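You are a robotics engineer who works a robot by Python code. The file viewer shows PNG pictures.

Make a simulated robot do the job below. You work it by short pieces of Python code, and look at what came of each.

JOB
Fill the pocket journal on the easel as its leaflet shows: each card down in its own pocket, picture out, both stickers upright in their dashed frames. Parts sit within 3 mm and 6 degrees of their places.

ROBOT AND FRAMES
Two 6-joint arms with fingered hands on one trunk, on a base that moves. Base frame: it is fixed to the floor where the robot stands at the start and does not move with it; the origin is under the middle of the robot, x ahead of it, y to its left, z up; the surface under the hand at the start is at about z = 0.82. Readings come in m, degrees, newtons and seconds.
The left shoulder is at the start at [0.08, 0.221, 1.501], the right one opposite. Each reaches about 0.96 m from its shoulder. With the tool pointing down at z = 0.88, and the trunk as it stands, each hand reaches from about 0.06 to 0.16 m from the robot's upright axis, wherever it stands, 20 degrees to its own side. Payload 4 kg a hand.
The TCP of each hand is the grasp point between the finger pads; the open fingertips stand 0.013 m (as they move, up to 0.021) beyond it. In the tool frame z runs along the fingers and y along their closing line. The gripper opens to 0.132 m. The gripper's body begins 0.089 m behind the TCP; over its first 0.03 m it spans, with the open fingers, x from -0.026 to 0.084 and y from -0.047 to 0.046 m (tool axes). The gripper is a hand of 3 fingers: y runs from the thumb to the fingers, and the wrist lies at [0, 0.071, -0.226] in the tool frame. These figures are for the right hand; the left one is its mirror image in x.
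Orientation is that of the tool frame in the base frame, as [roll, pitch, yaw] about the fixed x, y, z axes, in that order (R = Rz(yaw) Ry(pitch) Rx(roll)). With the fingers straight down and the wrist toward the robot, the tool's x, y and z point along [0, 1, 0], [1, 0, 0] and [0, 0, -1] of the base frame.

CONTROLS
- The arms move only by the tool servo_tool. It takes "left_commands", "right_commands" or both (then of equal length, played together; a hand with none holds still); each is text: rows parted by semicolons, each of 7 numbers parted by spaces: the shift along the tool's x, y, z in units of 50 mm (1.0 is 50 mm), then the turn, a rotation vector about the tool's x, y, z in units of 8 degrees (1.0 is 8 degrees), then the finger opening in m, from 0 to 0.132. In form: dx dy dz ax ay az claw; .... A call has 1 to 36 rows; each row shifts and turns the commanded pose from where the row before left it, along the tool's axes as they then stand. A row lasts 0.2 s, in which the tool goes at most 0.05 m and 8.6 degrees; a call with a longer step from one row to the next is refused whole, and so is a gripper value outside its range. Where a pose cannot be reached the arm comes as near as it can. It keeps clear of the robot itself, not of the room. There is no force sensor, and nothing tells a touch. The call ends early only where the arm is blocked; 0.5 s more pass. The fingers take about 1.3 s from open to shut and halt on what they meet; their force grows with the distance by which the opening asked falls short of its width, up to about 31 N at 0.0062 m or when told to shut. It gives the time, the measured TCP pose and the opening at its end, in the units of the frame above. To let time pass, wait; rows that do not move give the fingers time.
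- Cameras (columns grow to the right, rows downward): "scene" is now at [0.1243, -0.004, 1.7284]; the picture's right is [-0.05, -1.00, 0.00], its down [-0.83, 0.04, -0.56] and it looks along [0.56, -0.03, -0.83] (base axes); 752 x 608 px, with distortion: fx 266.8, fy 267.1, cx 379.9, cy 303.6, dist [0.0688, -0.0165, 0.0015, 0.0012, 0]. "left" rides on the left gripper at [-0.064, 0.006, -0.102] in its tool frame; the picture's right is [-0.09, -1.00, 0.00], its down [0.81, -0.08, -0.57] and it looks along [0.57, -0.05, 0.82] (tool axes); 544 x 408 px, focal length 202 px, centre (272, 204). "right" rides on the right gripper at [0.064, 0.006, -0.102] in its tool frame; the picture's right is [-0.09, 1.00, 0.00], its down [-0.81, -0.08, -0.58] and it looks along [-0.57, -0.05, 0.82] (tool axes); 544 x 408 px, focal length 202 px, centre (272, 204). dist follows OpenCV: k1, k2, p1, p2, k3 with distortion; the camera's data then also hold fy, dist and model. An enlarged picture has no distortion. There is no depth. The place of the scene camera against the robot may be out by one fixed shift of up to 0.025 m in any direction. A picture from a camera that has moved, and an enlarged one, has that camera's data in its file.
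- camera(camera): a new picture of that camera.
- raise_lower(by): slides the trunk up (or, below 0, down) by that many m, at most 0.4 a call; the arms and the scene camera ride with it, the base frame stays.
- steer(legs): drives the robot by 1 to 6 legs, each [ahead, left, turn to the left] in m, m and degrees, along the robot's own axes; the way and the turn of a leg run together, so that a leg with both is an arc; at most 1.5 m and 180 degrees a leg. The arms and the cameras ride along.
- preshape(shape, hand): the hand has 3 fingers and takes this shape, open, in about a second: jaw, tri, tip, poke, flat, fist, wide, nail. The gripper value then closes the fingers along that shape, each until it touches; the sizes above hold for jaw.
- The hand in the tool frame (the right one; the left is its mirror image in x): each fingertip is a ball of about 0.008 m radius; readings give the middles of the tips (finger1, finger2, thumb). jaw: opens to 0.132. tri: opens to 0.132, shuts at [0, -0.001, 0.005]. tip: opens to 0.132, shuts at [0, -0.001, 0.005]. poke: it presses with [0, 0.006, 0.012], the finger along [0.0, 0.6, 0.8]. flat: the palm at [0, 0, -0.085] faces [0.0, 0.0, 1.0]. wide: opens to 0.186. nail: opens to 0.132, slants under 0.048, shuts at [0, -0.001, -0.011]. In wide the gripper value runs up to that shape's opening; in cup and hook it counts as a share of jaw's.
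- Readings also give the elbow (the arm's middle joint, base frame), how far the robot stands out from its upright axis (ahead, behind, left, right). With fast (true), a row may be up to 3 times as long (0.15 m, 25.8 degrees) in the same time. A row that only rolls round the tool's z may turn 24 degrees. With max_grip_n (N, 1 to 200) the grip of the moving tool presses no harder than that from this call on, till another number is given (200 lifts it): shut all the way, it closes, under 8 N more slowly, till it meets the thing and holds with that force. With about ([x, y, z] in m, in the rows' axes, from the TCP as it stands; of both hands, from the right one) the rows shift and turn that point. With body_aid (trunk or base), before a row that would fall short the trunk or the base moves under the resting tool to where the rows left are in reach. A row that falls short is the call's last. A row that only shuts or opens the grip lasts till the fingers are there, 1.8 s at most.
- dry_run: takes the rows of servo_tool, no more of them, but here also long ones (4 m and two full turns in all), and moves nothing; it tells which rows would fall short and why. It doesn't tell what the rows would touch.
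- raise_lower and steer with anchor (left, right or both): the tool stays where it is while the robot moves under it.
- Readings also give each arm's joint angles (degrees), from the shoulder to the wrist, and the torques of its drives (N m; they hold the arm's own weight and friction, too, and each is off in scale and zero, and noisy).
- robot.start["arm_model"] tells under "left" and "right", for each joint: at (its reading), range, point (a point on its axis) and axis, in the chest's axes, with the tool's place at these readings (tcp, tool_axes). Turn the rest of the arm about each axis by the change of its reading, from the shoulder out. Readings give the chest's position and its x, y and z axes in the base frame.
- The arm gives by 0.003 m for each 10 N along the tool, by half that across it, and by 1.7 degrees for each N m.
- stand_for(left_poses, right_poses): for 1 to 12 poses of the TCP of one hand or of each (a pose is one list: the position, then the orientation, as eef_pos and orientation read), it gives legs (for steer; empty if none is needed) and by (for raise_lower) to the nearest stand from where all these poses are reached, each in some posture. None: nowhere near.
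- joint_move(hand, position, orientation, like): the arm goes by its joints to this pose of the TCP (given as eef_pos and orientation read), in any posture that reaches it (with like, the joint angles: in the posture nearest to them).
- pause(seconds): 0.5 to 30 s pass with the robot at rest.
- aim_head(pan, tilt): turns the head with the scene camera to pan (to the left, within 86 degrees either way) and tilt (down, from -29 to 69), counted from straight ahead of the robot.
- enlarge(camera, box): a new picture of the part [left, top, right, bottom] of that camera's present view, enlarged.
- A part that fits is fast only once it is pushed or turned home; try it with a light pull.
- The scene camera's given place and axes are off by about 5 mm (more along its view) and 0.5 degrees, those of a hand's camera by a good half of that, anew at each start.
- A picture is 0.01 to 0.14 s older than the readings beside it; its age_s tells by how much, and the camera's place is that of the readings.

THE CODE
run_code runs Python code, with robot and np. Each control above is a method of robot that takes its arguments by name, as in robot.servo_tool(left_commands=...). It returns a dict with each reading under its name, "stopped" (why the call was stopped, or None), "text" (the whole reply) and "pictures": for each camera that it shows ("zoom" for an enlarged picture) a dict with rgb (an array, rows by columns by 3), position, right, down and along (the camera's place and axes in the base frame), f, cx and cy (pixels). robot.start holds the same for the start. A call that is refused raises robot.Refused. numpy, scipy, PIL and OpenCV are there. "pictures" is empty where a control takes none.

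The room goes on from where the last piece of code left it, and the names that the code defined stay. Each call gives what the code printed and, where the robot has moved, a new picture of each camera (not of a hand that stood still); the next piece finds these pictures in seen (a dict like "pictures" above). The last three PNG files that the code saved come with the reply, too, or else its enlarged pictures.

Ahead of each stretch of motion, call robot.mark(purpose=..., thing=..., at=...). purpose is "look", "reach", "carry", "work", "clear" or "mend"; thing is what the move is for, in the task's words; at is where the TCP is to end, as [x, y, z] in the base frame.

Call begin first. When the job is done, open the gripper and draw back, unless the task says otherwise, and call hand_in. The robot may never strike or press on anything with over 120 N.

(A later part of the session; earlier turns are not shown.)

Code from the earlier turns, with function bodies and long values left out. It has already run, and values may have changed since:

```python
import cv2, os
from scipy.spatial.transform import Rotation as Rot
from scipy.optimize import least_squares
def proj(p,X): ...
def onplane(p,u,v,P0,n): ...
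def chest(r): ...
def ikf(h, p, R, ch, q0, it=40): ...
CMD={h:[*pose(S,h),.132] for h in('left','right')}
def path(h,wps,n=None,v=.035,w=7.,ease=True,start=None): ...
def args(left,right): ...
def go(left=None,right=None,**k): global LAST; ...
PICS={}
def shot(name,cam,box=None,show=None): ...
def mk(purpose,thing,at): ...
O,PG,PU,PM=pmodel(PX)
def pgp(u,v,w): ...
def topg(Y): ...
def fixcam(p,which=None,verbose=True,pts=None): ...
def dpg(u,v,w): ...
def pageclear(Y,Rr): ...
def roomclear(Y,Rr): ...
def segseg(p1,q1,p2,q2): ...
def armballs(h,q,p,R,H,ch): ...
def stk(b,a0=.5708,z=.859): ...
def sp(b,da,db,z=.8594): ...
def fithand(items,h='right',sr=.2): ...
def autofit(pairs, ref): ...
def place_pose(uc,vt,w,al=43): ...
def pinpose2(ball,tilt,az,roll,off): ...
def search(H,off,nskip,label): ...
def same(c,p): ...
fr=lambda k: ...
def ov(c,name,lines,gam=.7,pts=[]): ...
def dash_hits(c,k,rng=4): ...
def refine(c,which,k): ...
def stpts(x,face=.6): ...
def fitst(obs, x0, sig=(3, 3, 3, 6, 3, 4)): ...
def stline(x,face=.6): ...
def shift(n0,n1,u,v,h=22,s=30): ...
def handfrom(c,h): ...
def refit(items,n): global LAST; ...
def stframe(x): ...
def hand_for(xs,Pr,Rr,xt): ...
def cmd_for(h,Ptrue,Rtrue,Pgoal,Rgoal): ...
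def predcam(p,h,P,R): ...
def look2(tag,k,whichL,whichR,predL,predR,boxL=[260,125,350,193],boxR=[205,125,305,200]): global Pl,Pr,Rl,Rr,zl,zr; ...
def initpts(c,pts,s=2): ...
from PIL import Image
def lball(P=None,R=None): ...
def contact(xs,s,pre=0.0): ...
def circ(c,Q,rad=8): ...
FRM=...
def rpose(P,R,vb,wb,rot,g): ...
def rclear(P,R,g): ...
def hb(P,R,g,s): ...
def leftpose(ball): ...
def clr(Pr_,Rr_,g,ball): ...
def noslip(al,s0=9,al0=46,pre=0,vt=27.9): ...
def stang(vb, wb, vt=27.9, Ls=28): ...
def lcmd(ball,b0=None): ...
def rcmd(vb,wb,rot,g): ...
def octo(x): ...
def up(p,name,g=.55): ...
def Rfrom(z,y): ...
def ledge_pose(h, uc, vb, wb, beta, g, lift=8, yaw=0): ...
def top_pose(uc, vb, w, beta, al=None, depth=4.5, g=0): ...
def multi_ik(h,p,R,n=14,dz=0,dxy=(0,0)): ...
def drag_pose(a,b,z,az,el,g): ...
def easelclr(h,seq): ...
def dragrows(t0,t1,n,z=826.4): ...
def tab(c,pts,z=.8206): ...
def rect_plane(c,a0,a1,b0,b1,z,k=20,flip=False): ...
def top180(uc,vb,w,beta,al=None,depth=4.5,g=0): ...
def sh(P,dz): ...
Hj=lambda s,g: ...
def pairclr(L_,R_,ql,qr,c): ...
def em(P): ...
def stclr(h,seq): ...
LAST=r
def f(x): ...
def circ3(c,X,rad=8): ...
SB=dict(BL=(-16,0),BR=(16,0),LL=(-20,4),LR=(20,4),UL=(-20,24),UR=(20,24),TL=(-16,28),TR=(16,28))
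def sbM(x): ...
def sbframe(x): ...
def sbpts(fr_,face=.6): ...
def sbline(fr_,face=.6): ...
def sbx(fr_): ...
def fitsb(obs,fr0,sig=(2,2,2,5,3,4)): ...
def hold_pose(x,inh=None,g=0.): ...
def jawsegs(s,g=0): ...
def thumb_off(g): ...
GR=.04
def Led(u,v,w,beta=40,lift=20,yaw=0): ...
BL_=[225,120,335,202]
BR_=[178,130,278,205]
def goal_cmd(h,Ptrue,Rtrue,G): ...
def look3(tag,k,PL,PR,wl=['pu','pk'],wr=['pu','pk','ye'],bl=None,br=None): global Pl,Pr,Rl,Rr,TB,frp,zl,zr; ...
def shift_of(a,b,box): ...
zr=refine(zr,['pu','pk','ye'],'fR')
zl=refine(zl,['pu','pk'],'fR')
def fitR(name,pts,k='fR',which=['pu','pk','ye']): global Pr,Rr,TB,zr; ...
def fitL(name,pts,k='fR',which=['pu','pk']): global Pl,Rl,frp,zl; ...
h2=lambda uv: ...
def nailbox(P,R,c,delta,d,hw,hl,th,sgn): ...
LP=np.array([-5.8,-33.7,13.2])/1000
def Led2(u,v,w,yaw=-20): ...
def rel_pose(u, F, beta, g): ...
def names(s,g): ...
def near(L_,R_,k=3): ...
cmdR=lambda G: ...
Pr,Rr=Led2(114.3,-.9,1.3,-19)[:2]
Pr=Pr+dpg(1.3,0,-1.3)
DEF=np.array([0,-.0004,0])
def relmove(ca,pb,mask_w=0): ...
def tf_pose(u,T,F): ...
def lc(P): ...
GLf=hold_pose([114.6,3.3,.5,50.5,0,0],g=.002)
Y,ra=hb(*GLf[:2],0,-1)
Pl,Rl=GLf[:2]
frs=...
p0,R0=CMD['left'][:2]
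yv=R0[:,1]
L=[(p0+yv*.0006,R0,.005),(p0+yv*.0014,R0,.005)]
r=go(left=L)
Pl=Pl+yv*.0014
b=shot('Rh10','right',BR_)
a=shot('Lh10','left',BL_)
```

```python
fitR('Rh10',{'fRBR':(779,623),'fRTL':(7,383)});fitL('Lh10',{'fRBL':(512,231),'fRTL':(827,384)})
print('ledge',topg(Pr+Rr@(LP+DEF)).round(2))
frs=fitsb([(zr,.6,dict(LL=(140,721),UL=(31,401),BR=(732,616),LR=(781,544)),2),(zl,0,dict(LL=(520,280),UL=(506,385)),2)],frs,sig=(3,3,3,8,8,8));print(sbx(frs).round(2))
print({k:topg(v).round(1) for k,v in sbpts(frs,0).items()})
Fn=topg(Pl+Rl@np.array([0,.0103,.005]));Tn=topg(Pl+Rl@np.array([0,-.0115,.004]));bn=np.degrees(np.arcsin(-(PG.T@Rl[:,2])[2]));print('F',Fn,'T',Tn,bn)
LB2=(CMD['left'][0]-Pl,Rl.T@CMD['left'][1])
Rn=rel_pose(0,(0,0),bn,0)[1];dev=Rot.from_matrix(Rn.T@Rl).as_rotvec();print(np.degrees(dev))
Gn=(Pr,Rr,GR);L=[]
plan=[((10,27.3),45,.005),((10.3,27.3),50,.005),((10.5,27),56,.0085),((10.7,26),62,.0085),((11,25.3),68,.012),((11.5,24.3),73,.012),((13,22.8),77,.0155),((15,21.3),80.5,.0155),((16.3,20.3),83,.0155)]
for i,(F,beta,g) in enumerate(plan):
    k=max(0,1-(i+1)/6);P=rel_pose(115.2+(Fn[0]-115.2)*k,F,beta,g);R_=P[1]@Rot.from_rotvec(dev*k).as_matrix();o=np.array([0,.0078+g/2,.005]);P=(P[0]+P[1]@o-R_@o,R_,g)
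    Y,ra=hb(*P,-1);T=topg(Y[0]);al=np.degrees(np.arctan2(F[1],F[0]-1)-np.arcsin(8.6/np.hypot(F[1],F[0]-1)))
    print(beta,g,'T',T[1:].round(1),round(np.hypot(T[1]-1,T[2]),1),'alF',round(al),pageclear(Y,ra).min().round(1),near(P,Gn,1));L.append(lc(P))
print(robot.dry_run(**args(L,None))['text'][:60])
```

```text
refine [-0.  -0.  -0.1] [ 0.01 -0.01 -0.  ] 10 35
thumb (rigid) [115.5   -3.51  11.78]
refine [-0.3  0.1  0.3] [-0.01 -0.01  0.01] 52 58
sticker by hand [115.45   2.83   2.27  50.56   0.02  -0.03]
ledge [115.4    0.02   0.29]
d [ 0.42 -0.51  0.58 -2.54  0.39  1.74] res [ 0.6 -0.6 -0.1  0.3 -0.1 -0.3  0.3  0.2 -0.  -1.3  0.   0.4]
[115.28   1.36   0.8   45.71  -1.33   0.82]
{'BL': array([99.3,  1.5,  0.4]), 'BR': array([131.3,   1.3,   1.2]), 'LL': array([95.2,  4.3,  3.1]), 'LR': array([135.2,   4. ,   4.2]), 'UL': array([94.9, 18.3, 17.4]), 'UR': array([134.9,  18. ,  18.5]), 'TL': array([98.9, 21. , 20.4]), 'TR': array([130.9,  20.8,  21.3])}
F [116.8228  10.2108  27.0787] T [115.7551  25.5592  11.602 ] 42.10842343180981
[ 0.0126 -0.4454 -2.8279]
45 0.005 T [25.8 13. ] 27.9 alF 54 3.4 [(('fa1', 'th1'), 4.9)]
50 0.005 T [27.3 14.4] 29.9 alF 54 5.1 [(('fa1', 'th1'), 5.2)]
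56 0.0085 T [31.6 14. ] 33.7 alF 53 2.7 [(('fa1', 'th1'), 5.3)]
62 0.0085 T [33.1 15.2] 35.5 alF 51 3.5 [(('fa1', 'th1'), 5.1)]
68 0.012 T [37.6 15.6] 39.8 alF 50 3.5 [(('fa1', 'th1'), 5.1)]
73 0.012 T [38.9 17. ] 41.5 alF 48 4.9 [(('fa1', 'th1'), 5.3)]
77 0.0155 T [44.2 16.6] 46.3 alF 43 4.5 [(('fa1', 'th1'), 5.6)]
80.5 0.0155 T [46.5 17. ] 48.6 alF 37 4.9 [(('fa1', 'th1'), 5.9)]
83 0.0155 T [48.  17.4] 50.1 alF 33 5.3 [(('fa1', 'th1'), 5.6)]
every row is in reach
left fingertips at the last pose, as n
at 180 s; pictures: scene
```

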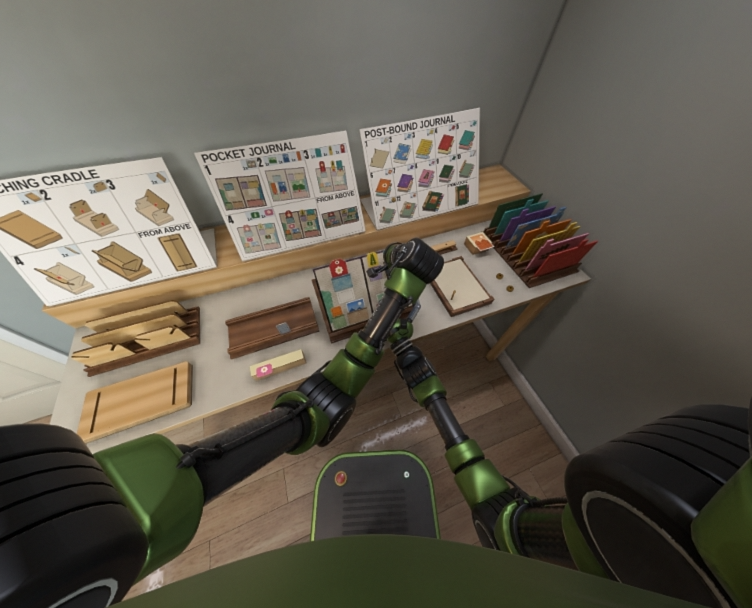

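```python
plan=[((10.9,26.7),45.5,.005),((11.3,26.4),50.5,.005),((10.8,26.8),56,.0085),((10.8,26),62,.0085),((11,25.3),68,.012),((11.5,24.3),73,.012),((12.6,23.1),77,.0155),((14.2,21.9),80.5,.0155),((15.8,20.6),83.5,.0155),((17.2,19.4),86,.0155),((18.4,18.2),88,.0155),((19.4,17),89.5,.0155)]
L=[]
for i,(F,beta,g) in enumerate(plan):
    k=max(0,1-(i+1)/6);P=rel_pose(115.0+(Fn[0]-115.0)*k,F,beta,g);R_=P[1]@Rot.from_rotvec(dev*k).as_matrix();o=np.array([0,.0078+g/2,.005]);P=(P[0]+P[1]@o-R_@o,R_,g)
    Y,ra=hb(*P,-1);T=topg(Y[0]);al=np.degrees(np.arctan2(F[1],F[0]-1)-np.arcsin(8.6/np.hypot(F[1],F[0]-1)))
    print(beta,'T',T[1:].round(1),'behind',round((T[1]-1.3)*.716-(T[2]-.5)*.698,1),'alF',round(al),pageclear(Y,ra).min().round(1),near(P,Gn,1));L.append(lc(P))
PLp=P
R=[(CMD['right'][0]+dpg(0,-.2,-.3),CMD['right'][1],GR),(CMD['right'][0]+dpg(0,-.4,-.6),CMD['right'][1],GR)]
t=robot.dry_run(**args(L,R))['text'];print(t[:60])
if t.startswith('every'):
    mk('work','green fern sticker',L[-1][0]);r=go(left=L,right=R);print(r['left_fingertips'],r['right_fingertips'])
    Pl,Rl=PLp[:2]
    c=predcam(shot('L_','left'),'left',Pl,Rl);uv=proj(c,pgp(114,14,0))[0];print(uv);BL2=[int(uv[0])-55,int(uv[1])-41,int(uv[0])+55,int(uv[1])+41]
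    b=shot('Rh11','right',BR_);a=shot('Lh11','left',BL2);up(b,'b.png',.7);up(a,'a.png',.7)
```

```text
45.5 T [26.8 12.5] behind 9.9 alF 52 2.8 [(('fa1', 'th1'), 5.3)]
50.5 T [28.4 13.6] behind 10.2 alF 51 4.0 [(('fa1', 'th1'), 5.6)]
56 T [31.9 13.8] behind 12.7 alF 52 2.4 [(('fa1', 'th1'), 5.5)]
62 T [33.2 15.2] behind 12.5 alF 51 3.5 [(('fa1', 'th1'), 5.2)]
68 T [37.6 15.6] behind 15.4 alF 50 3.5 [(('fa1', 'th1'), 5.2)]
73 T [38.9 17. ] behind 15.4 alF 48 4.9 [(('fa1', 'th1'), 5.3)]
77 T [43.8 16.9] behind 19.0 alF 44 4.8 [(('fa1', 'th1'), 5.4)]
80.5 T [45.7 17.6] behind 19.8 alF 39 5.5 [(('fa1', 'th1'), 5.7)]
83.5 T [47.5 18. ] behind 20.9 alF 34 5.9 [(('fa1', 'th1'), 5.3)]
86 T [49.  18.2] behind 21.8 alF 30 6.1 [(('fa1', 'th1'), 4.9)]
88 T [50.2 18.1] behind 22.7 alF 26 6.0 [(('fa1', 'th1'), 4.5)]
89.5 T [51.2 17.7] behind 23.7 alF 23 5.6 [(('fa1', 'th1'), 3.7)]
every row is in reach
left fingertips at the last pose, as n
left abz [ 0.6762 -0.4547  0.976 ] err mm [-0.5  1.6  0.5] deg [-0.22  0.38 -0.04] grip 0.0145 q [-50.5, 13.2, 0.0, 89.5, -94.4, -66.8, -100.4]
right abz [ 0.6488 -0.4795  0.9353] err mm [-3.1 -0.2  1. ] deg [-0.14 -0.08  0.66] grip 0.0408 q [-17.6, -11.9, 0.0, 90.1, 151.5, -30.8, -67.1]
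stopped None t 182.7
[[-0.0117, 0.0149, 0.005], [0.0119, 0.0161, 0.0057], [0.0001, -0.0166, 0.0037]] [[0.0121, 0.027, 0.0043], [-0.0126, 0.0283, 0.0048], [-0.0001, -0.0286, 0.0043]]
[238.294  174.1811]
at 183 s; pictures: scene, left, b.png, a.png
```

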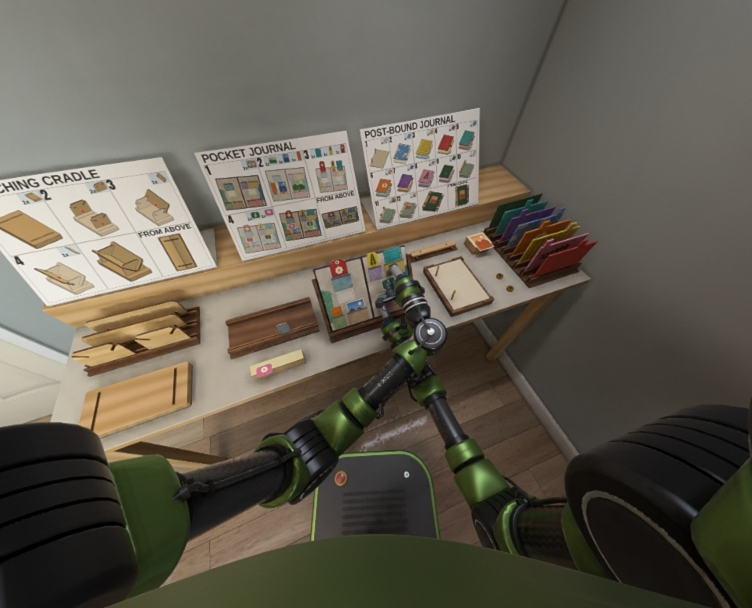

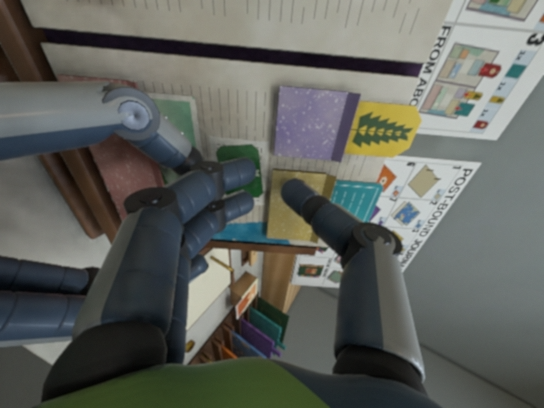

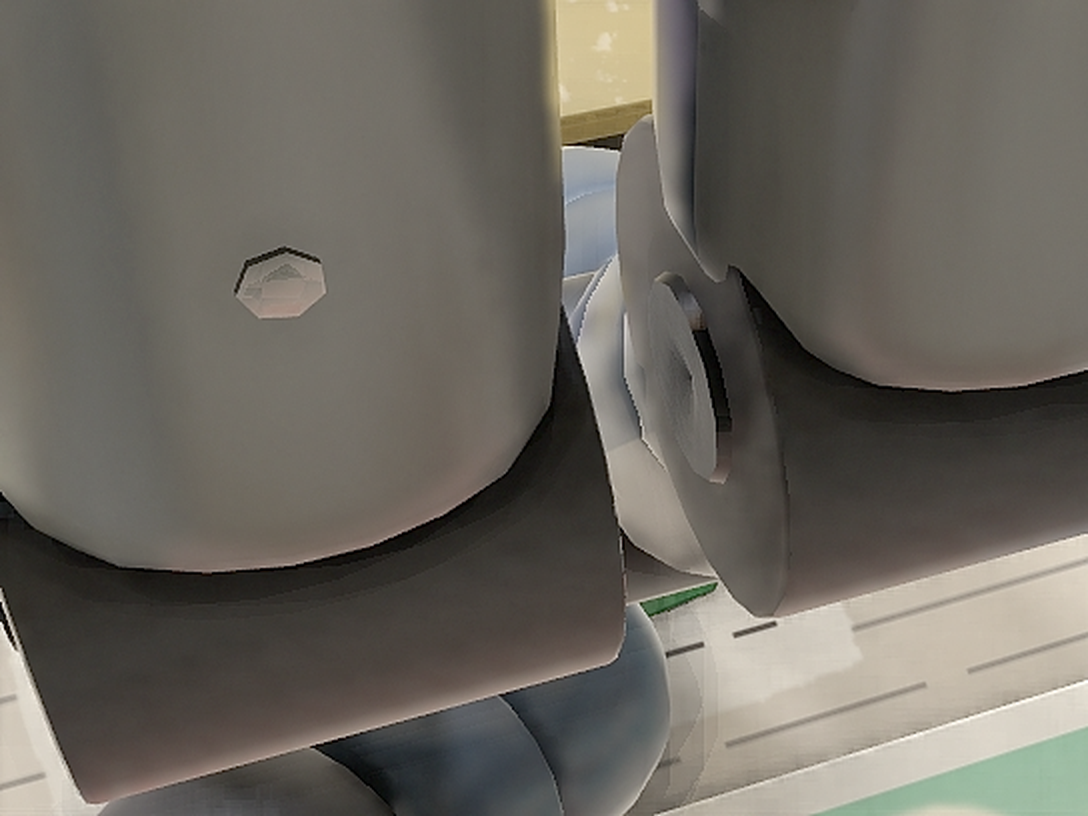

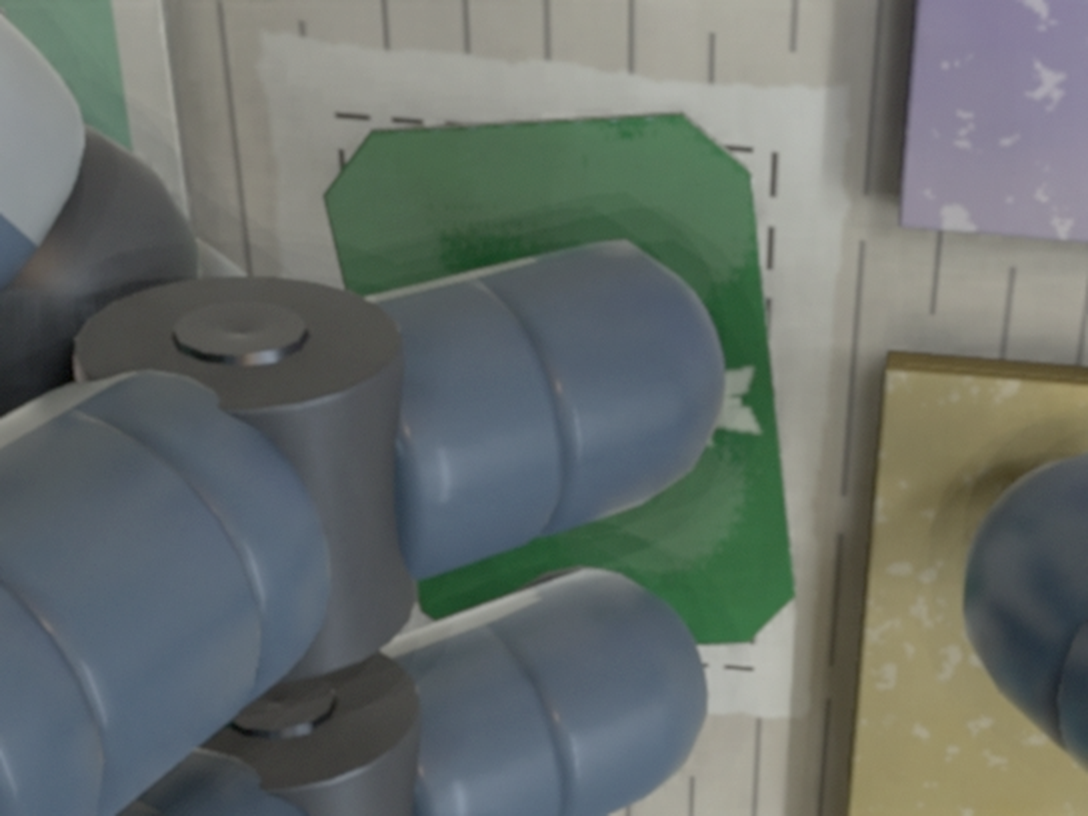

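```python
fitL('Lh11',{'fRBL':(336,115),'fRTL':(775,151)})
def flatfit(c,pts,w=.6):
    Q={k:topg(onplane(c,*h2(uv),pgp(0,0,w),PG[:,2]))[:2] for k,uv in pts.items()}
    A=np.array([SB[k] for k in Q],float)-[0,14];Bq=np.array(list(Q.values()))
    so=least_squares(lambda x:(A@np.array([[np.cos(x[2]),np.sin(x[2])],[-np.sin(x[2]),np.cos(x[2])]])+x[:2]-Bq).ravel(),[*Bq.mean(0),0])
    print({k:v.round(1).tolist() for k,v in Q.items()});print('centre',so.x[:2].round(2),'turn',np.degrees(so.x[2]).round(2),'res',np.abs(so.fun).max().round(2));return so.x
x=flatfit(zl,dict(BL=(325,196),LL=(372,130),UL=(683,113),TL=(751,175),TR=(795,595),UR=(753,642)))
print('F',topg(Pl+Rl@np.array([0,.0155,.005])),'T',topg(Pl+Rl@np.array([0,-.0166,.004])))
ov(zl,'a.png',FRM+nailbox(Pr,Rr,[0,-29.4,4],27,10.5,6,4,2,-1))
```

```text
refine [-0.5  0.1  0.1] [ 0.07 -0.03 -0.1 ] 17 17
sticker by hand [114.28  37.11  -4.96  98.01  -2.83   0.9 ]
{'BL': [99.3, -1.1], 'LL': [94.6, 2.2], 'UL': [91.8, 22.1], 'TL': [95.4, 26.6], 'TR': [127.2, 31.3], 'UR': [131.6, 28.4]}
centre [113.17  15.18] turn 8.52 res 0.39
F [114.7528  18.5869  17.3124] T [114.8241  50.6937  18.0603]
at 183 s; pictures: a.png
```

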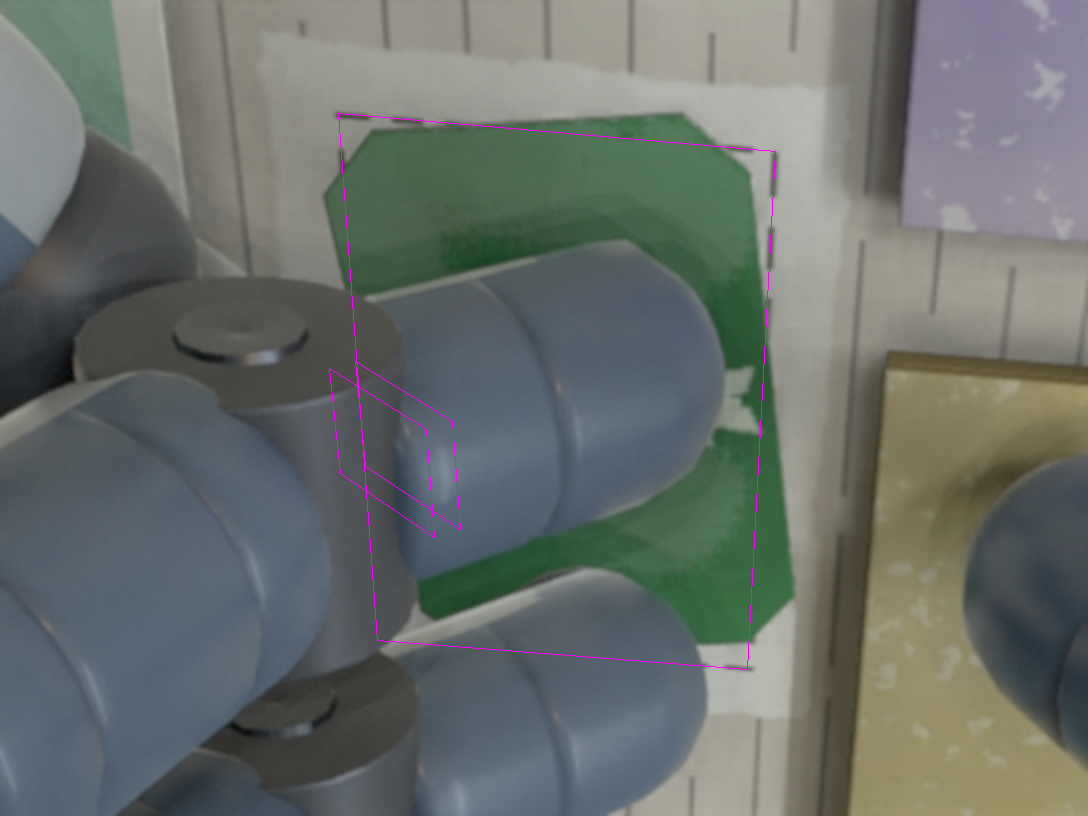

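```python
# the picture of the standing sticker shows the nail
zl_now=zl;Pl_now,Rl_now=Pl,Rl
Pl=LAST and CMD['left'][0]*0+pgp(*Fn)-np.zeros(3)
R10=rel_pose(0,(0,0),bn,0)[1]@Rot.from_rotvec(dev).as_matrix();P10=pgp(*Fn)-R10@np.array([0,.0103,.005])
z10=predcam(PICS['Lh10'],'left',P10,R10)
Pl,Rl=Pl_now,Rl_now
ims=[]
for dl in(27,35,43):
    im=cv2.resize((255*(z10['rgb'][205:325,175:265]/255.)**.6).astype(np.uint8),None,fx=5,fy=5,interpolation=cv2.INTER_CUBIC)
    for ln_ in nailbox(Pr,Rr,[0,-29.4,4],dl,10.5,6,4,2,-1):
        uv=(proj(z10,np.array(ln_))-[175,205]+.5)*5;cv2.polylines(im,[uv.round().astype(np.int32)],False,(255,0,255),1)
    ims.append(im)
Image.fromarray(np.hstack(ims)).save('a.png')
ch=chest(LAST);LPw=Pr+Rr@(LP+DEF)
def turnR(yaw,gam=0,d=(0,0,0),piv=None):
    D=Rot.from_rotvec(PG[:,0]*np.radians(gam)).as_matrix()@Rot.from_rotvec(PG[:,2]*np.radians(yaw)).as_matrix();piv=LPw if piv is None else piv
    return piv+D@(Pr-piv)+dpg(*d),D@Rr,GR
Ln_=(Pl,Rl,.0155)
for yaw in(0,-6,-8):
    for gam in(-6,0,6):
        G=turnR(yaw,gam);q,e=ikf('right',*G[:2],ch,np.array(LAST['right_joint angles']));Y,ra=hb(*G,1)
        print(yaw,gam,q.round(0),pageclear(Y,ra)[4:].min().round(1),roomclear(*armballs('right',q,*G[:2],Hj(1,GR),ch))[0].min().round(),near(Ln_,G,2))
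```

```text
0 -6 [-18. -13.   0.  96. 140. -22. -55.] 12.9 55.0 [(('palm2', 'cam'), -8.9), (('palm', 'cam'), -6.6)]
0 0 [-18. -11.   0.  89. 152. -30. -68.] 11.2 36.0 [(('fa1', 'th1'), 3.4), (('fa1', 'th2'), 3.4)]
0 6 [-18.  -9.   0.  82. 158. -40. -75.] 7.5 17.0 [(('fa1', 'th1'), 5.5), (('fa2', 'th1'), 5.5)]
-6 -6 [-21. -13.   0.  96. 161. -18. -71.] 12.7 57.0 [(('palm2', 'cam'), -8.8), (('palm', 'cam'), -6.6)]
-6 0 [-21. -11.   0.  90. 168. -28. -78.] 9.0 38.0 [(('fa1', 'th1'), 2.3), (('fa1', 'th2'), 2.3)]
-6 6 [-21.  -9.   0.  83. 170. -38. -82.] 5.0 19.0 [(('fa1', 'th1'), 4.6), (('fa2', 'th1'), 4.6)]
-8 -6 [-23. -13.   0.  96. 170. -18. -78.] 12.6 57.0 [(('palm2', 'cam'), -8.8), (('palm', 'cam'), -6.6)]
-8 0 [-23. -11.   0.  90. 173. -28. -82.] 8.6 39.0 [(('fa1', 'th1'), 2.0), (('fa1', 'th2'), 2.0)]
-8 6 [-23.  -9.   0.  83. 174. -38. -84.] 4.6 20.0 [(('fa1', 'th1'), 4.3), (('fa2', 'th1'), 4.3)]
at 183 s; pictures: a.png
```

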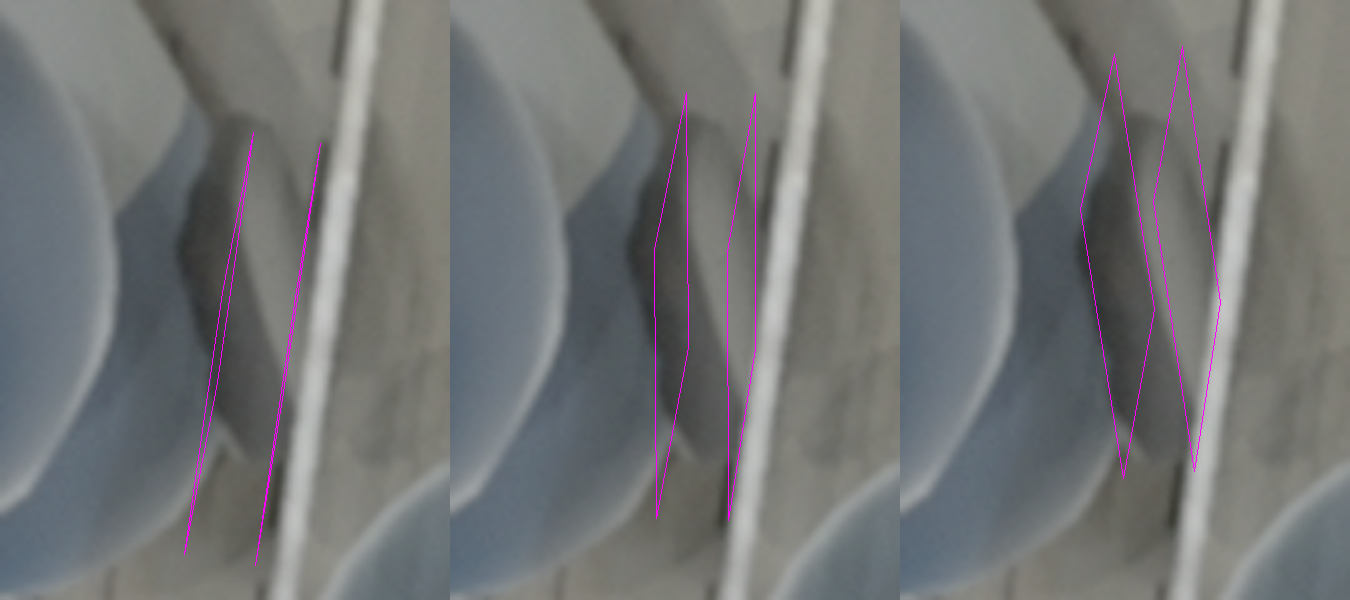

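```python
def nailpts(c,delta,d,hw,hl,sgn):
    a=np.radians(delta);n=np.array([0,sgn*np.sin(a),np.cos(a)]);t=np.array([0,-sgn*np.cos(a),np.sin(a)]);ex=np.array([1.,0,0])
    return np.array([np.array(c)+n*d+ex*i*hw+t*j*hl for i,j in[(1,1),(-1,1),(1,-1),(-1,-1)]])/1000
def nails(g):
    h=g*500
    return dict(Fp=nailpts([12,7.8+h,5],22,9.5,5.2,3.3,1),Fm=nailpts([-12,7.8+h,5],22,9.5,5.2,3.3,1),T=nailpts([0,-9-h,4],38+h*.35,10.5,5.8,3.8,-1))
print('ledge nail',[topg(Pr+Rr@(q+DEF)).round(1) for q in nails(GR)['T']])
GP=.0155
def push_pose(u,v,w,beta=97,lam=10,g=GP):
    R=rel_pose(0,(0,0),beta,g)[1];R=Rot.from_rotvec(PG[:,1]*np.radians(lam)).as_matrix()@R
    return pgp(u,v,w)-R@nails(g)['Fp'][0],R,g
Gn=(Pr,Rr,GR)
for beta,lam,v in[(94,10,21),(97,10,21),(97,10,23),(94,14,23),(97,6,23),(92,14,23)]:
  for u in(88,95.5):
    P=push_pose(u,v,0,beta,lam);Y,ra=hb(*P,-1);N=nails(GP)
    print(beta,lam,v,u,'balls',pageclear(Y,ra).min().round(1),{k:pageclear(P[0]+q@P[1].T,np.zeros(4)).min().round(1) for k,q in N.items()},near(P,Gn,2))
```

```text
ledge nail [array([115.2,   8.7,   8.1]), array([115.8,   0.6,  -0.3]), array([108. ,   6.8,   9.5]), array([108.6,  -1.3,   1.1])]
94 10 21 88 balls 2.8 {'Fp': np.float64(0.0), 'Fm': np.float64(4.2), 'T': np.float64(2.0)} [(('palm2', 'cam'), -8.6), (('wrist', 'cam'), -3.4)]
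94 10 21 95.5 balls 2.8 {'Fp': np.float64(0.0), 'Fm': np.float64(4.2), 'T': np.float64(2.0)} [(('palm2', 'cam'), -7.9), (('palm', 'cam'), -2.2)]
97 10 21 88 balls 2.8 {'Fp': np.float64(0.0), 'Fm': np.float64(4.2), 'T': np.float64(3.9)} [(('palm2', 'cam'), -16.2), (('wrist', 'cam'), -10.4)]
97 10 21 95.5 balls 2.8 {'Fp': np.float64(0.0), 'Fm': np.float64(4.2), 'T': np.float64(3.9)} [(('palm2', 'cam'), -15.4), (('wrist', 'cam'), -8.5)]
97 10 23 88 balls 2.8 {'Fp': np.float64(0.0), 'Fm': np.float64(4.2), 'T': np.float64(3.9)} [(('palm2', 'cam'), -14.2), (('wrist', 'cam'), -9.2)]
97 10 23 95.5 balls 2.8 {'Fp': np.float64(0.0), 'Fm': np.float64(4.2), 'T': np.float64(3.9)} [(('palm2', 'cam'), -13.5), (('wrist', 'cam'), -7.5)]
94 14 23 88 balls 3.0 {'Fp': np.float64(0.0), 'Fm': np.float64(5.8), 'T': np.float64(2.7)} [(('palm2', 'cam'), -5.7), (('wrist', 'cam'), -0.6)]
94 14 23 95.5 balls 3.0 {'Fp': np.float64(0.0), 'Fm': np.float64(5.8), 'T': np.float64(2.7)} [(('palm2', 'cam'), -3.5), (('palm', 'cam'), 1.1)]
97 6 23 88 balls 2.6 {'Fp': np.float64(0.0), 'Fm': np.float64(2.5), 'T': np.float64(3.1)} [(('palm2', 'cam'), -13.0), (('wrist', 'cam'), -9.7)]
97 6 23 95.5 balls 2.6 {'Fp': np.float64(0.0), 'Fm': np.float64(2.5), 'T': np.float64(3.1)} [(('palm2', 'cam'), -14.1), (('wrist', 'cam'), -9.5)]
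92 14 23 88 balls 3.0 {'Fp': np.float64(0.0), 'Fm': np.float64(5.8), 'T': np.float64(1.5)} [(('palm2', 'cam'), -0.8), (('palm', 'cam'), 3.8)]
92 14 23 95.5 balls 3.0 {'Fp': np.float64(0.0), 'Fm': np.float64(5.8), 'T': np.float64(1.5)} [(('palm2', 'cam'), 1.2), (('fb2', 'th1'), 3.0)]
at 183 s; pictures: none, as the robot has not moved
```

```python
res=[]
for beta in(82,85,88,91):
 for lam in(14,18,22,26):
  for g in(.0155,.03,.045):
    m=[99,99,99]
    for u in(88.5,95.5):
        P=push_pose(u,22.5,0,beta,lam,g);Y,ra=hb(*P,-1);N=nails(g)
        m[0]=min(m[0],pageclear(Y,ra).min());m[1]=min(m[1],pageclear(P[0]+N['T']@P[1].T,np.zeros(4)).min());nn=near(P,Gn,1);m[2]=min(m[2],nn[0][1] if nn else 14)
    res.append((round(min(m[0]+1,m[1],m[2]),1),beta,lam,g,np.round(m,1).tolist(),nn))
for x in sorted(res,reverse=True)[:8]: print(x)
print(near(Ln_,Gn,5))
```

```text
(np.float64(4.2), 91, 18, 0.045, [3.2, 5.6, 4.3], [(('fb1', 'th1'), 4.3)])
(np.float64(3.9), 91, 14, 0.045, [2.9, 4.9, 5.0], [(('fb1', 'th1'), 5.0)])
(np.float64(3.8), 88, 26, 0.045, [2.8, 3.8, 4.5], [(('fb1', 'th1'), 4.5)])
(3.7, 91, 22, 0.045, [3.3, 6.3, 3.7], [(('fb1', 'th1'), 3.7)])
(3.1, 91, 26, 0.045, [3.3, 7.0, 3.1], [(('fb1', 'th1'), 3.1)])
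(np.float64(3.0), 88, 22, 0.045, [2.1, 3.0, 5.2], [(('fb1', 'th1'), 5.2)])
(np.float64(2.2), 88, 18, 0.045, [1.4, 2.2, 5.8], [(('fb1', 'th1'), 5.8)])
(1.8, 91, 22, 0.0155, [3.3, 2.3, 1.8], [(('fb1', 'th1'), 1.8)])
[(('fa1', 'th1'), 3.4), (('fa1', 'th2'), 3.4), (('fa2', 'th1'), 3.4), (('fa2', 'th2'), 3.4), (('palm2', 'cam'), 4.5)]
at 183 s; pictures: none, as the robot has not moved
```

```python
GP=.045
LB2=(CMD['left'][0]-Pl,Rl.T@CMD['left'][1]);print(PG.T@LB2[0]*1000)
Hv=push_pose(87.5,22.5,2.5,91,15,GP)
mid=push_pose(103,23.5,9,90,8,.032)
seq=path('left',[mid,Hv],start=(Pl,Rl,.0155),n=6)
for P in seq:
    Y,ra=hb(*P,-1);N=nails(P[2]);print(round(P[2],4),topg(P[0]+P[1]@N['Fp'][0]).round(1),pageclear(Y,ra).min().round(1),pageclear(P[0]+N['T']@P[1].T,np.zeros(4)).min().round(1),near(P,Gn,1))
gs=[.0195,.026,.033,.040,.045,.045]
L=[lc((p,R_,g)) for (p,R_,_),g in zip(seq,gs)]
t=robot.dry_run(**args(L,None))['text'];print(t[:60])
if t.startswith('every'):
    mk('mend','green fern sticker',L[-1][0]);r=go(left=L,max_grip_n=8);print(r['left_fingertips'],r['right_fingertips'])
    Pl,Rl=Hv[:2]
    c=predcam(shot('L_','left'),'left',Pl,Rl);uv=proj(c,pgp(108,14,0))[0];print(uv);BL2=[int(uv[0])-48,int(uv[1])-36,int(uv[0])+48,int(uv[1])+36]
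    b=shot('Rh12','right',BR_);a=shot('Lh12','left',BL2);up(b,'b.png',.7);up(a,'a.png',.7)
```

```text
[ 1.1003 -0.1656 -2.3637]
0.0174 [127.9  19.    8. ] 7.0 5.4 [(('fa1', 'th1'), 5.1)]
0.0232 [116.7  21.9   9.6] 9.7 7.9 [(('fb1', 'th1'), 7.8)]
0.031 [104.4  23.5   9.3] 8.2 5.9 [(('fb1', 'th1'), 9.5)]
0.038 [94.8 23.3  6.5] 6.4 6.8 [(('fb1', 'th1'), 9.1)]
0.0433 [89.1 22.8  3.6] 5.5 8.3 [(('fb1', 'th1'), 8.7)]
0.045 [87.5 22.5  2.5] 5.3 7.6 [(('fb1', 'th1'), 8.5)]
every row is in reach
left fingertips at the last pose, as n
left abz [ 0.684  -0.415   0.9926] err mm [-2.   1.   0.8] deg [-0.22  0.03 -0.12] grip 0.0435 q [-49.7, 16.7, 0.0, 85.6, -98.9, -76.8, -108.0]
stopped None t 184.3
[[-0.0117, 0.0311, 0.0061], [0.0113, 0.0317, 0.0058], [0.0003, -0.0315, 0.0039]] [[0.0121, 0.027, 0.0043], [-0.0126, 0.0283, 0.0048], [-0.0001, -0.0286, 0.0043]]
[212.4301 224.2446]
at 184 s; pictures: scene, left, b.png, a.png
```

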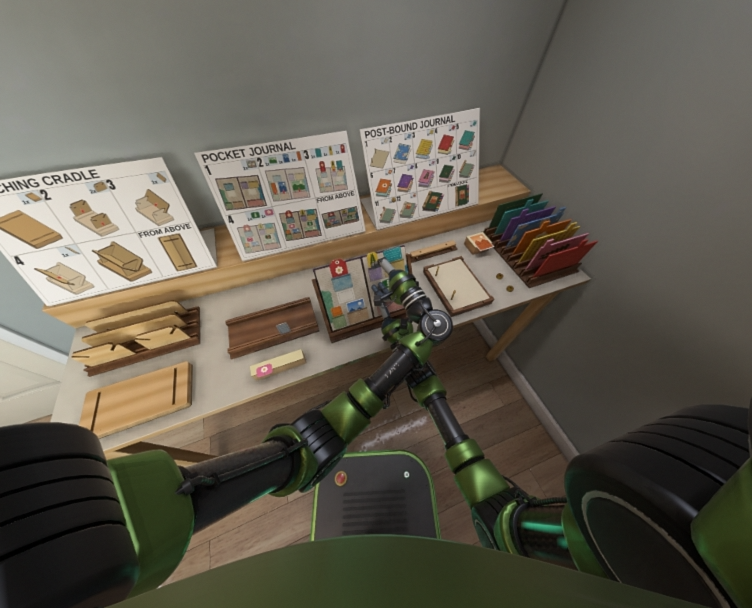

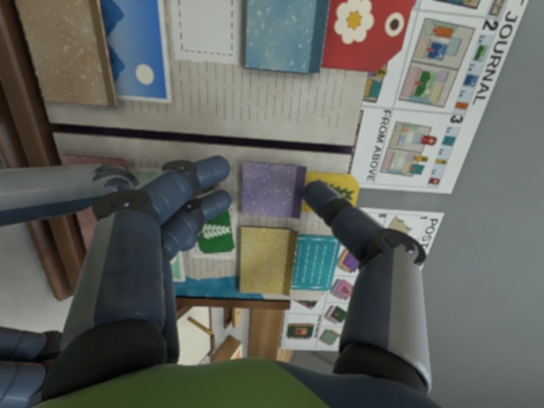

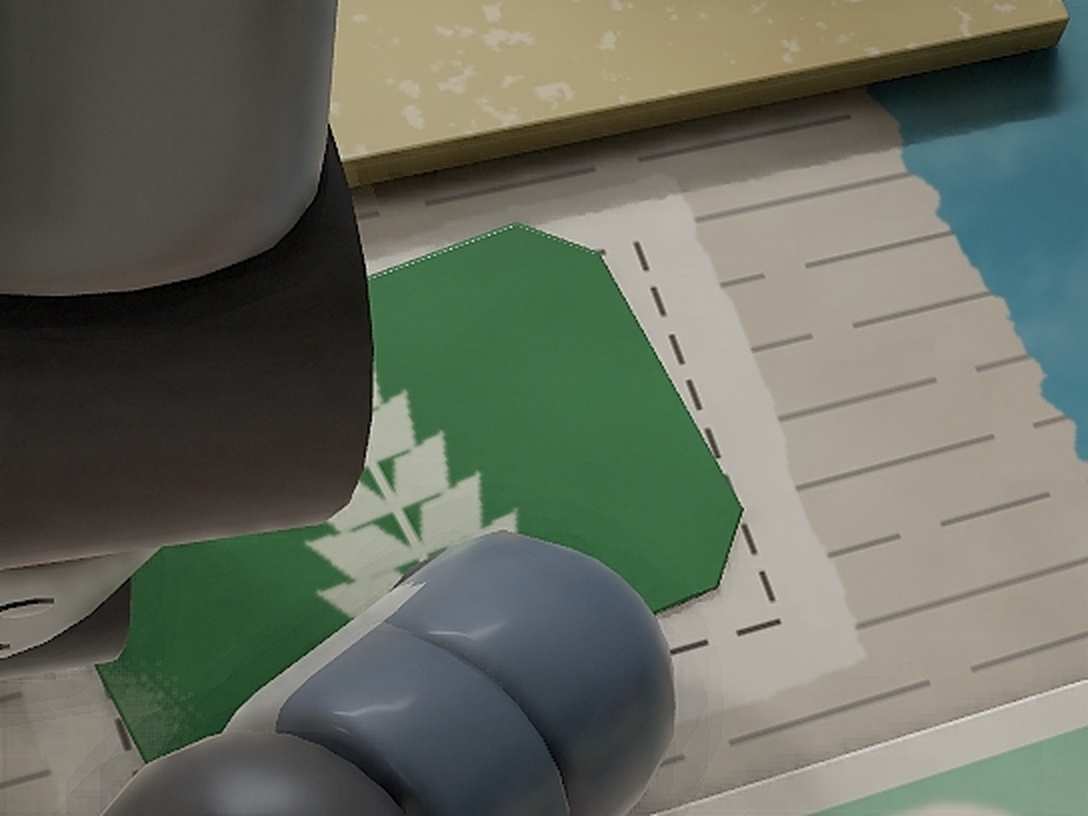

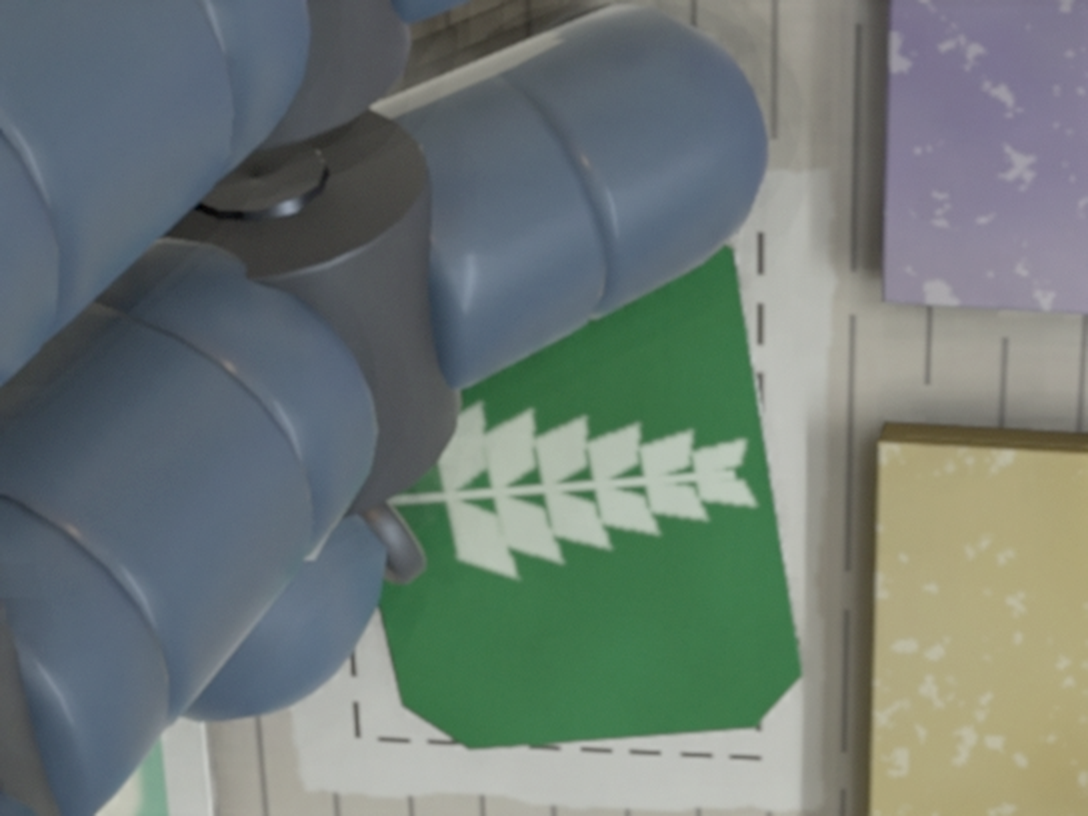

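```python
fitL('Lh12',{'fRBR':(357,738),'fRTR':(761,758)},which=['pu','ye']);fitR('Rh12',{'fRBR':(780,622),'fRTR':(634,243)},which=['ye','pk'])
x=flatfit(zl,dict(TL=(731,246),TR=(801,675),UR=(758,725),LR=(470,747),BR=(403,705)))
x=flatfit(zr,dict(TR=(516,224),UR=(600,254),LR=(742,510),BR=(720,585)))
print('pusher',topg(Pl+Rl@(nails(.046)['Fp'][0]+[-.0005,0,.0005])).round(2),'ledge',topg(Pr+Rr@(nails(GR)['T'][1]+DEF)).round(2))
full=shot('Lf12','left');c_=fixcam(full,['pu','ye','br','bl']);P_,R_=handfrom(c_,'left');print('whole view',topg(P_+R_@(nails(.046)['Fp'][0]+[-.0005,0,.0005])).round(2))
```

```text
refine [-0.5  0.5  0.6] [-0.01  0.03 -0.06] 41 34
sticker by hand [ 67.25  56.79  -3.64  98.41  -5.07 -13.96]
refine [ 1.   0.1 -0.1] [0.03 0.06 0.01] 34 34
thumb (rigid) [115.93  -2.98   9.76]
{'TL': [95.1, 26.0], 'TR': [127.1, 31.1], 'UR': [131.4, 28.1], 'LR': [134.4, 8.0], 'BR': [131.2, 3.5]}
centre [113.2   14.85] turn 8.98 res 0.32
{'TR': [127.2, 30.6], 'UR': [131.8, 27.3], 'LR': [134.6, 7.7], 'BR': [131.4, 3.2]}
centre [113.43  14.53] turn 8.58 res 0.13
pusher [86.72 22.1   2.55] ledge [116.21   1.14  -2.29]
cam fix [ 0.3 -1.3 -0.5] [-0.14 -0.43  0.28] n 210 med px 0.2837482551953171
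whole view [87.47 21.92  1.17]
at 184 s; pictures: none, as the robot has not moved
```

```python
p0,R0=CMD['left'][:2]
L=[(p0+dpg(du,dv,dw),R0,GP) for du,dv,dw in[(.8,-.7,-.8),(1.8,-1.3,-2.2),(2.3,-1.5,-3.4),(3.3,-1.5,-3.6),(4.6,-1.5,-3.6),(5.8,-1.5,-3.6),(6.6,-1.5,-3.6)]]
r=go(left=L);print(r['left_fingertips'],r['right_fingertips'])
Pl=Pl+dpg(6.2,-1.5,-2.5)
b=shot('Rh13','right',BR_);a=shot('Lh13','left',BL2);up(b,'b.png',.7);up(a,'a.png',.7)
```

```text
left abz [ 0.6862 -0.421   0.99  ] err mm [-2.4  1.4  1.3] deg [-0.32  0.21 -0.19] grip 0.0442 q [-49.7, 17.7, 0.0, 83.9, -98.9, -77.0, -107.3]
stopped None t 186.0
[[-0.0117, 0.0311, 0.0061], [0.0121, 0.0307, 0.0051], [0.0003, -0.0315, 0.0039]] [[0.0121, 0.027, 0.0043], [-0.0126, 0.0283, 0.0048], [-0.0001, -0.0286, 0.0043]]
at 186 s; pictures: scene, left, b.png, a.png
```

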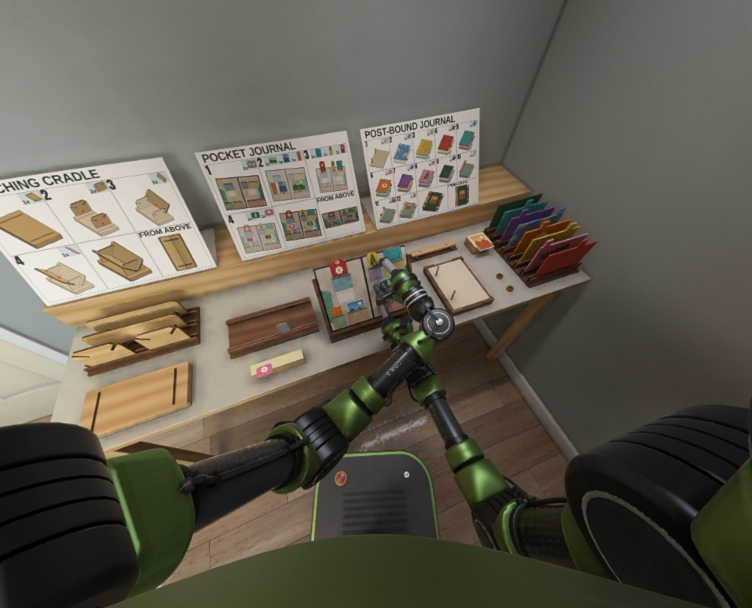

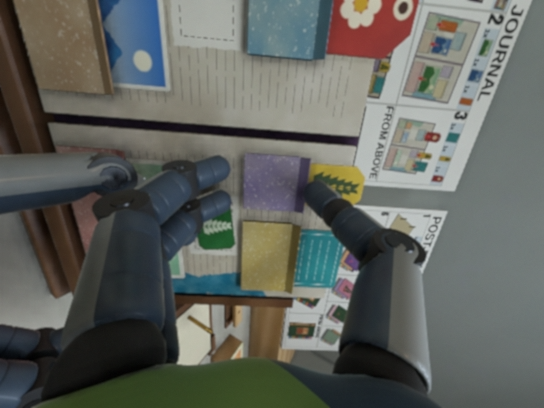

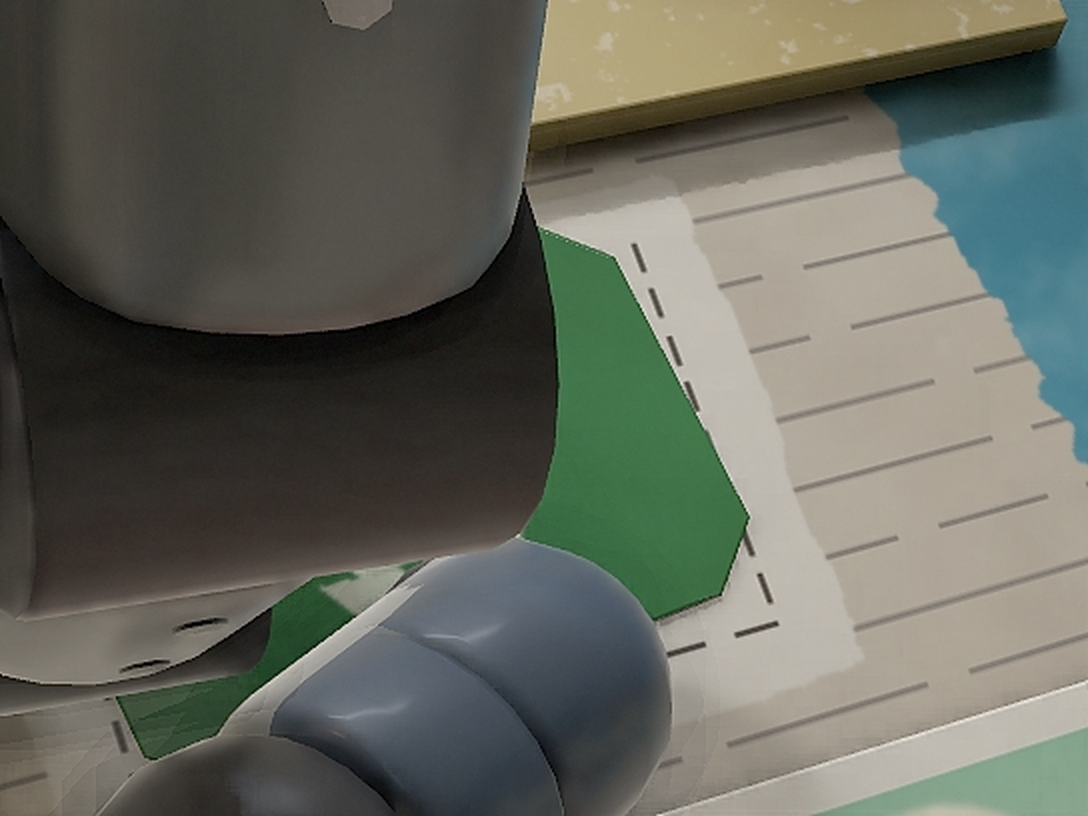

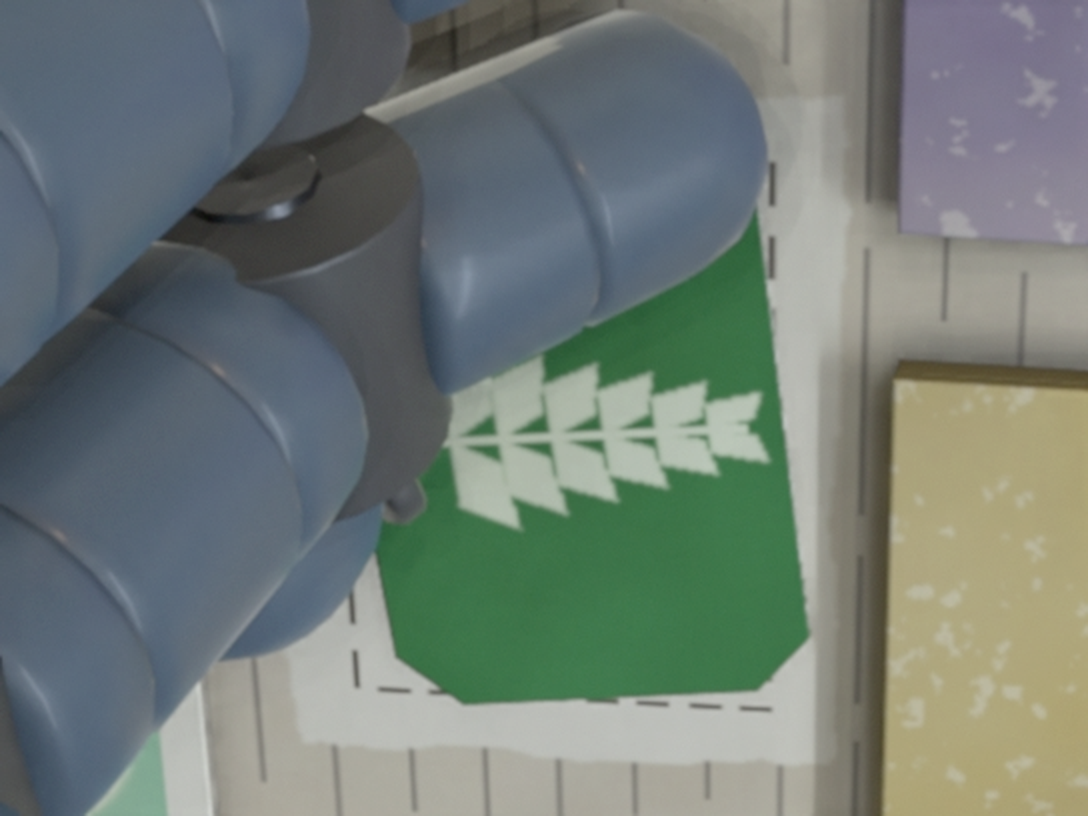

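```python
fitL('Lh13',{'fRBR':(357,688),'fRTR':(772,710)},which=['pu','ye']);fitR('Rh13',{'fRBR':(778,624),'fRTR':(633,244)},which=['ye','pk'])
x=flatfit(zl,dict(TR=(809,636),UR=(760,688),LR=(466,703),BR=(396,658)))
x=flatfit(zr,dict(UR=(614,258),LR=(749,517),BR=(722,595),LL=(146,758)))
print('pusher',topg(Pl+Rl@(nails(.046)['Fp'][0]+[0,-.0003,0])).round(2))
```

```text
refine [-0.1  0.3  0.4] [-0.01  0.02 -0.05] 40 25
sticker by hand [ 73.26  55.63  -6.62  98.39  -5.07 -13.92]
refine [0.1 0.  0.1] [ 0.06  0.09 -0.01] 25 28
thumb (rigid) [116.02  -2.96  10.01]
{'TR': [128.2, 30.8], 'UR': [132.5, 27.5], 'LR': [134.8, 7.6], 'BR': [131.5, 3.0]}
centre [113.86  15.05] turn 6.9 res 0.13
{'UR': [132.7, 26.9], 'LR': [135.0, 7.2], 'BR': [131.4, 2.6], 'LL': [95.3, 2.5]}
centre [114.01  14.72] turn 6.59 res 0.1
pusher [93.33 21.22 -0.05]
at 186 s; pictures: none, as the robot has not moved
```

```python
p0,R0=CMD['left'][:2];q0,Q0=CMD['right'][:2]
L=[(p0+dpg(1.1*t,0,0),R0,GP) for t in(.3,.7,1)]
R=[(q0+dpg(-2.0*t,-1.0*t,0),Q0,GR) for t in(.3,.7,1)]
r=go(left=L,right=R);print(r['left_fingertips'],r['right_fingertips'])
Pl=Pl+dpg(1,0,0);Pr=Pr+dpg(-1.2,-.5,0)
b=shot('Rh14','right',BR_);a=shot('Lh14','left',BL2);up(b,'b.png',.7);up(a,'a.png',.7)
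```

```text
left abz [ 0.687  -0.4234  0.9884] err mm [-1.2  0.4 -0.3] deg [-0.32  0.21 -0.19] grip 0.0441 q [-49.8, 17.9, 0.0, 83.5, -98.9, -77.1, -107.2]
right abz [ 0.6481 -0.4782  0.9351] err mm [-3.  -0.8  1.7] deg [ 0.04 -0.15  0.38] grip 0.0402 q [-18.1, -11.9, 0.0, 89.9, 152.5, -30.6, -68.0]
stopped None t 187.1
[[-0.0117, 0.0311, 0.0061], [0.0119, 0.0301, 0.0047], [0.0003, -0.0315, 0.0039]] [[0.0121, 0.027, 0.0043], [-0.0126, 0.0283, 0.0048], [-0.0001, -0.0286, 0.0043]]
at 187 s; pictures: scene, b.png, a.png
```

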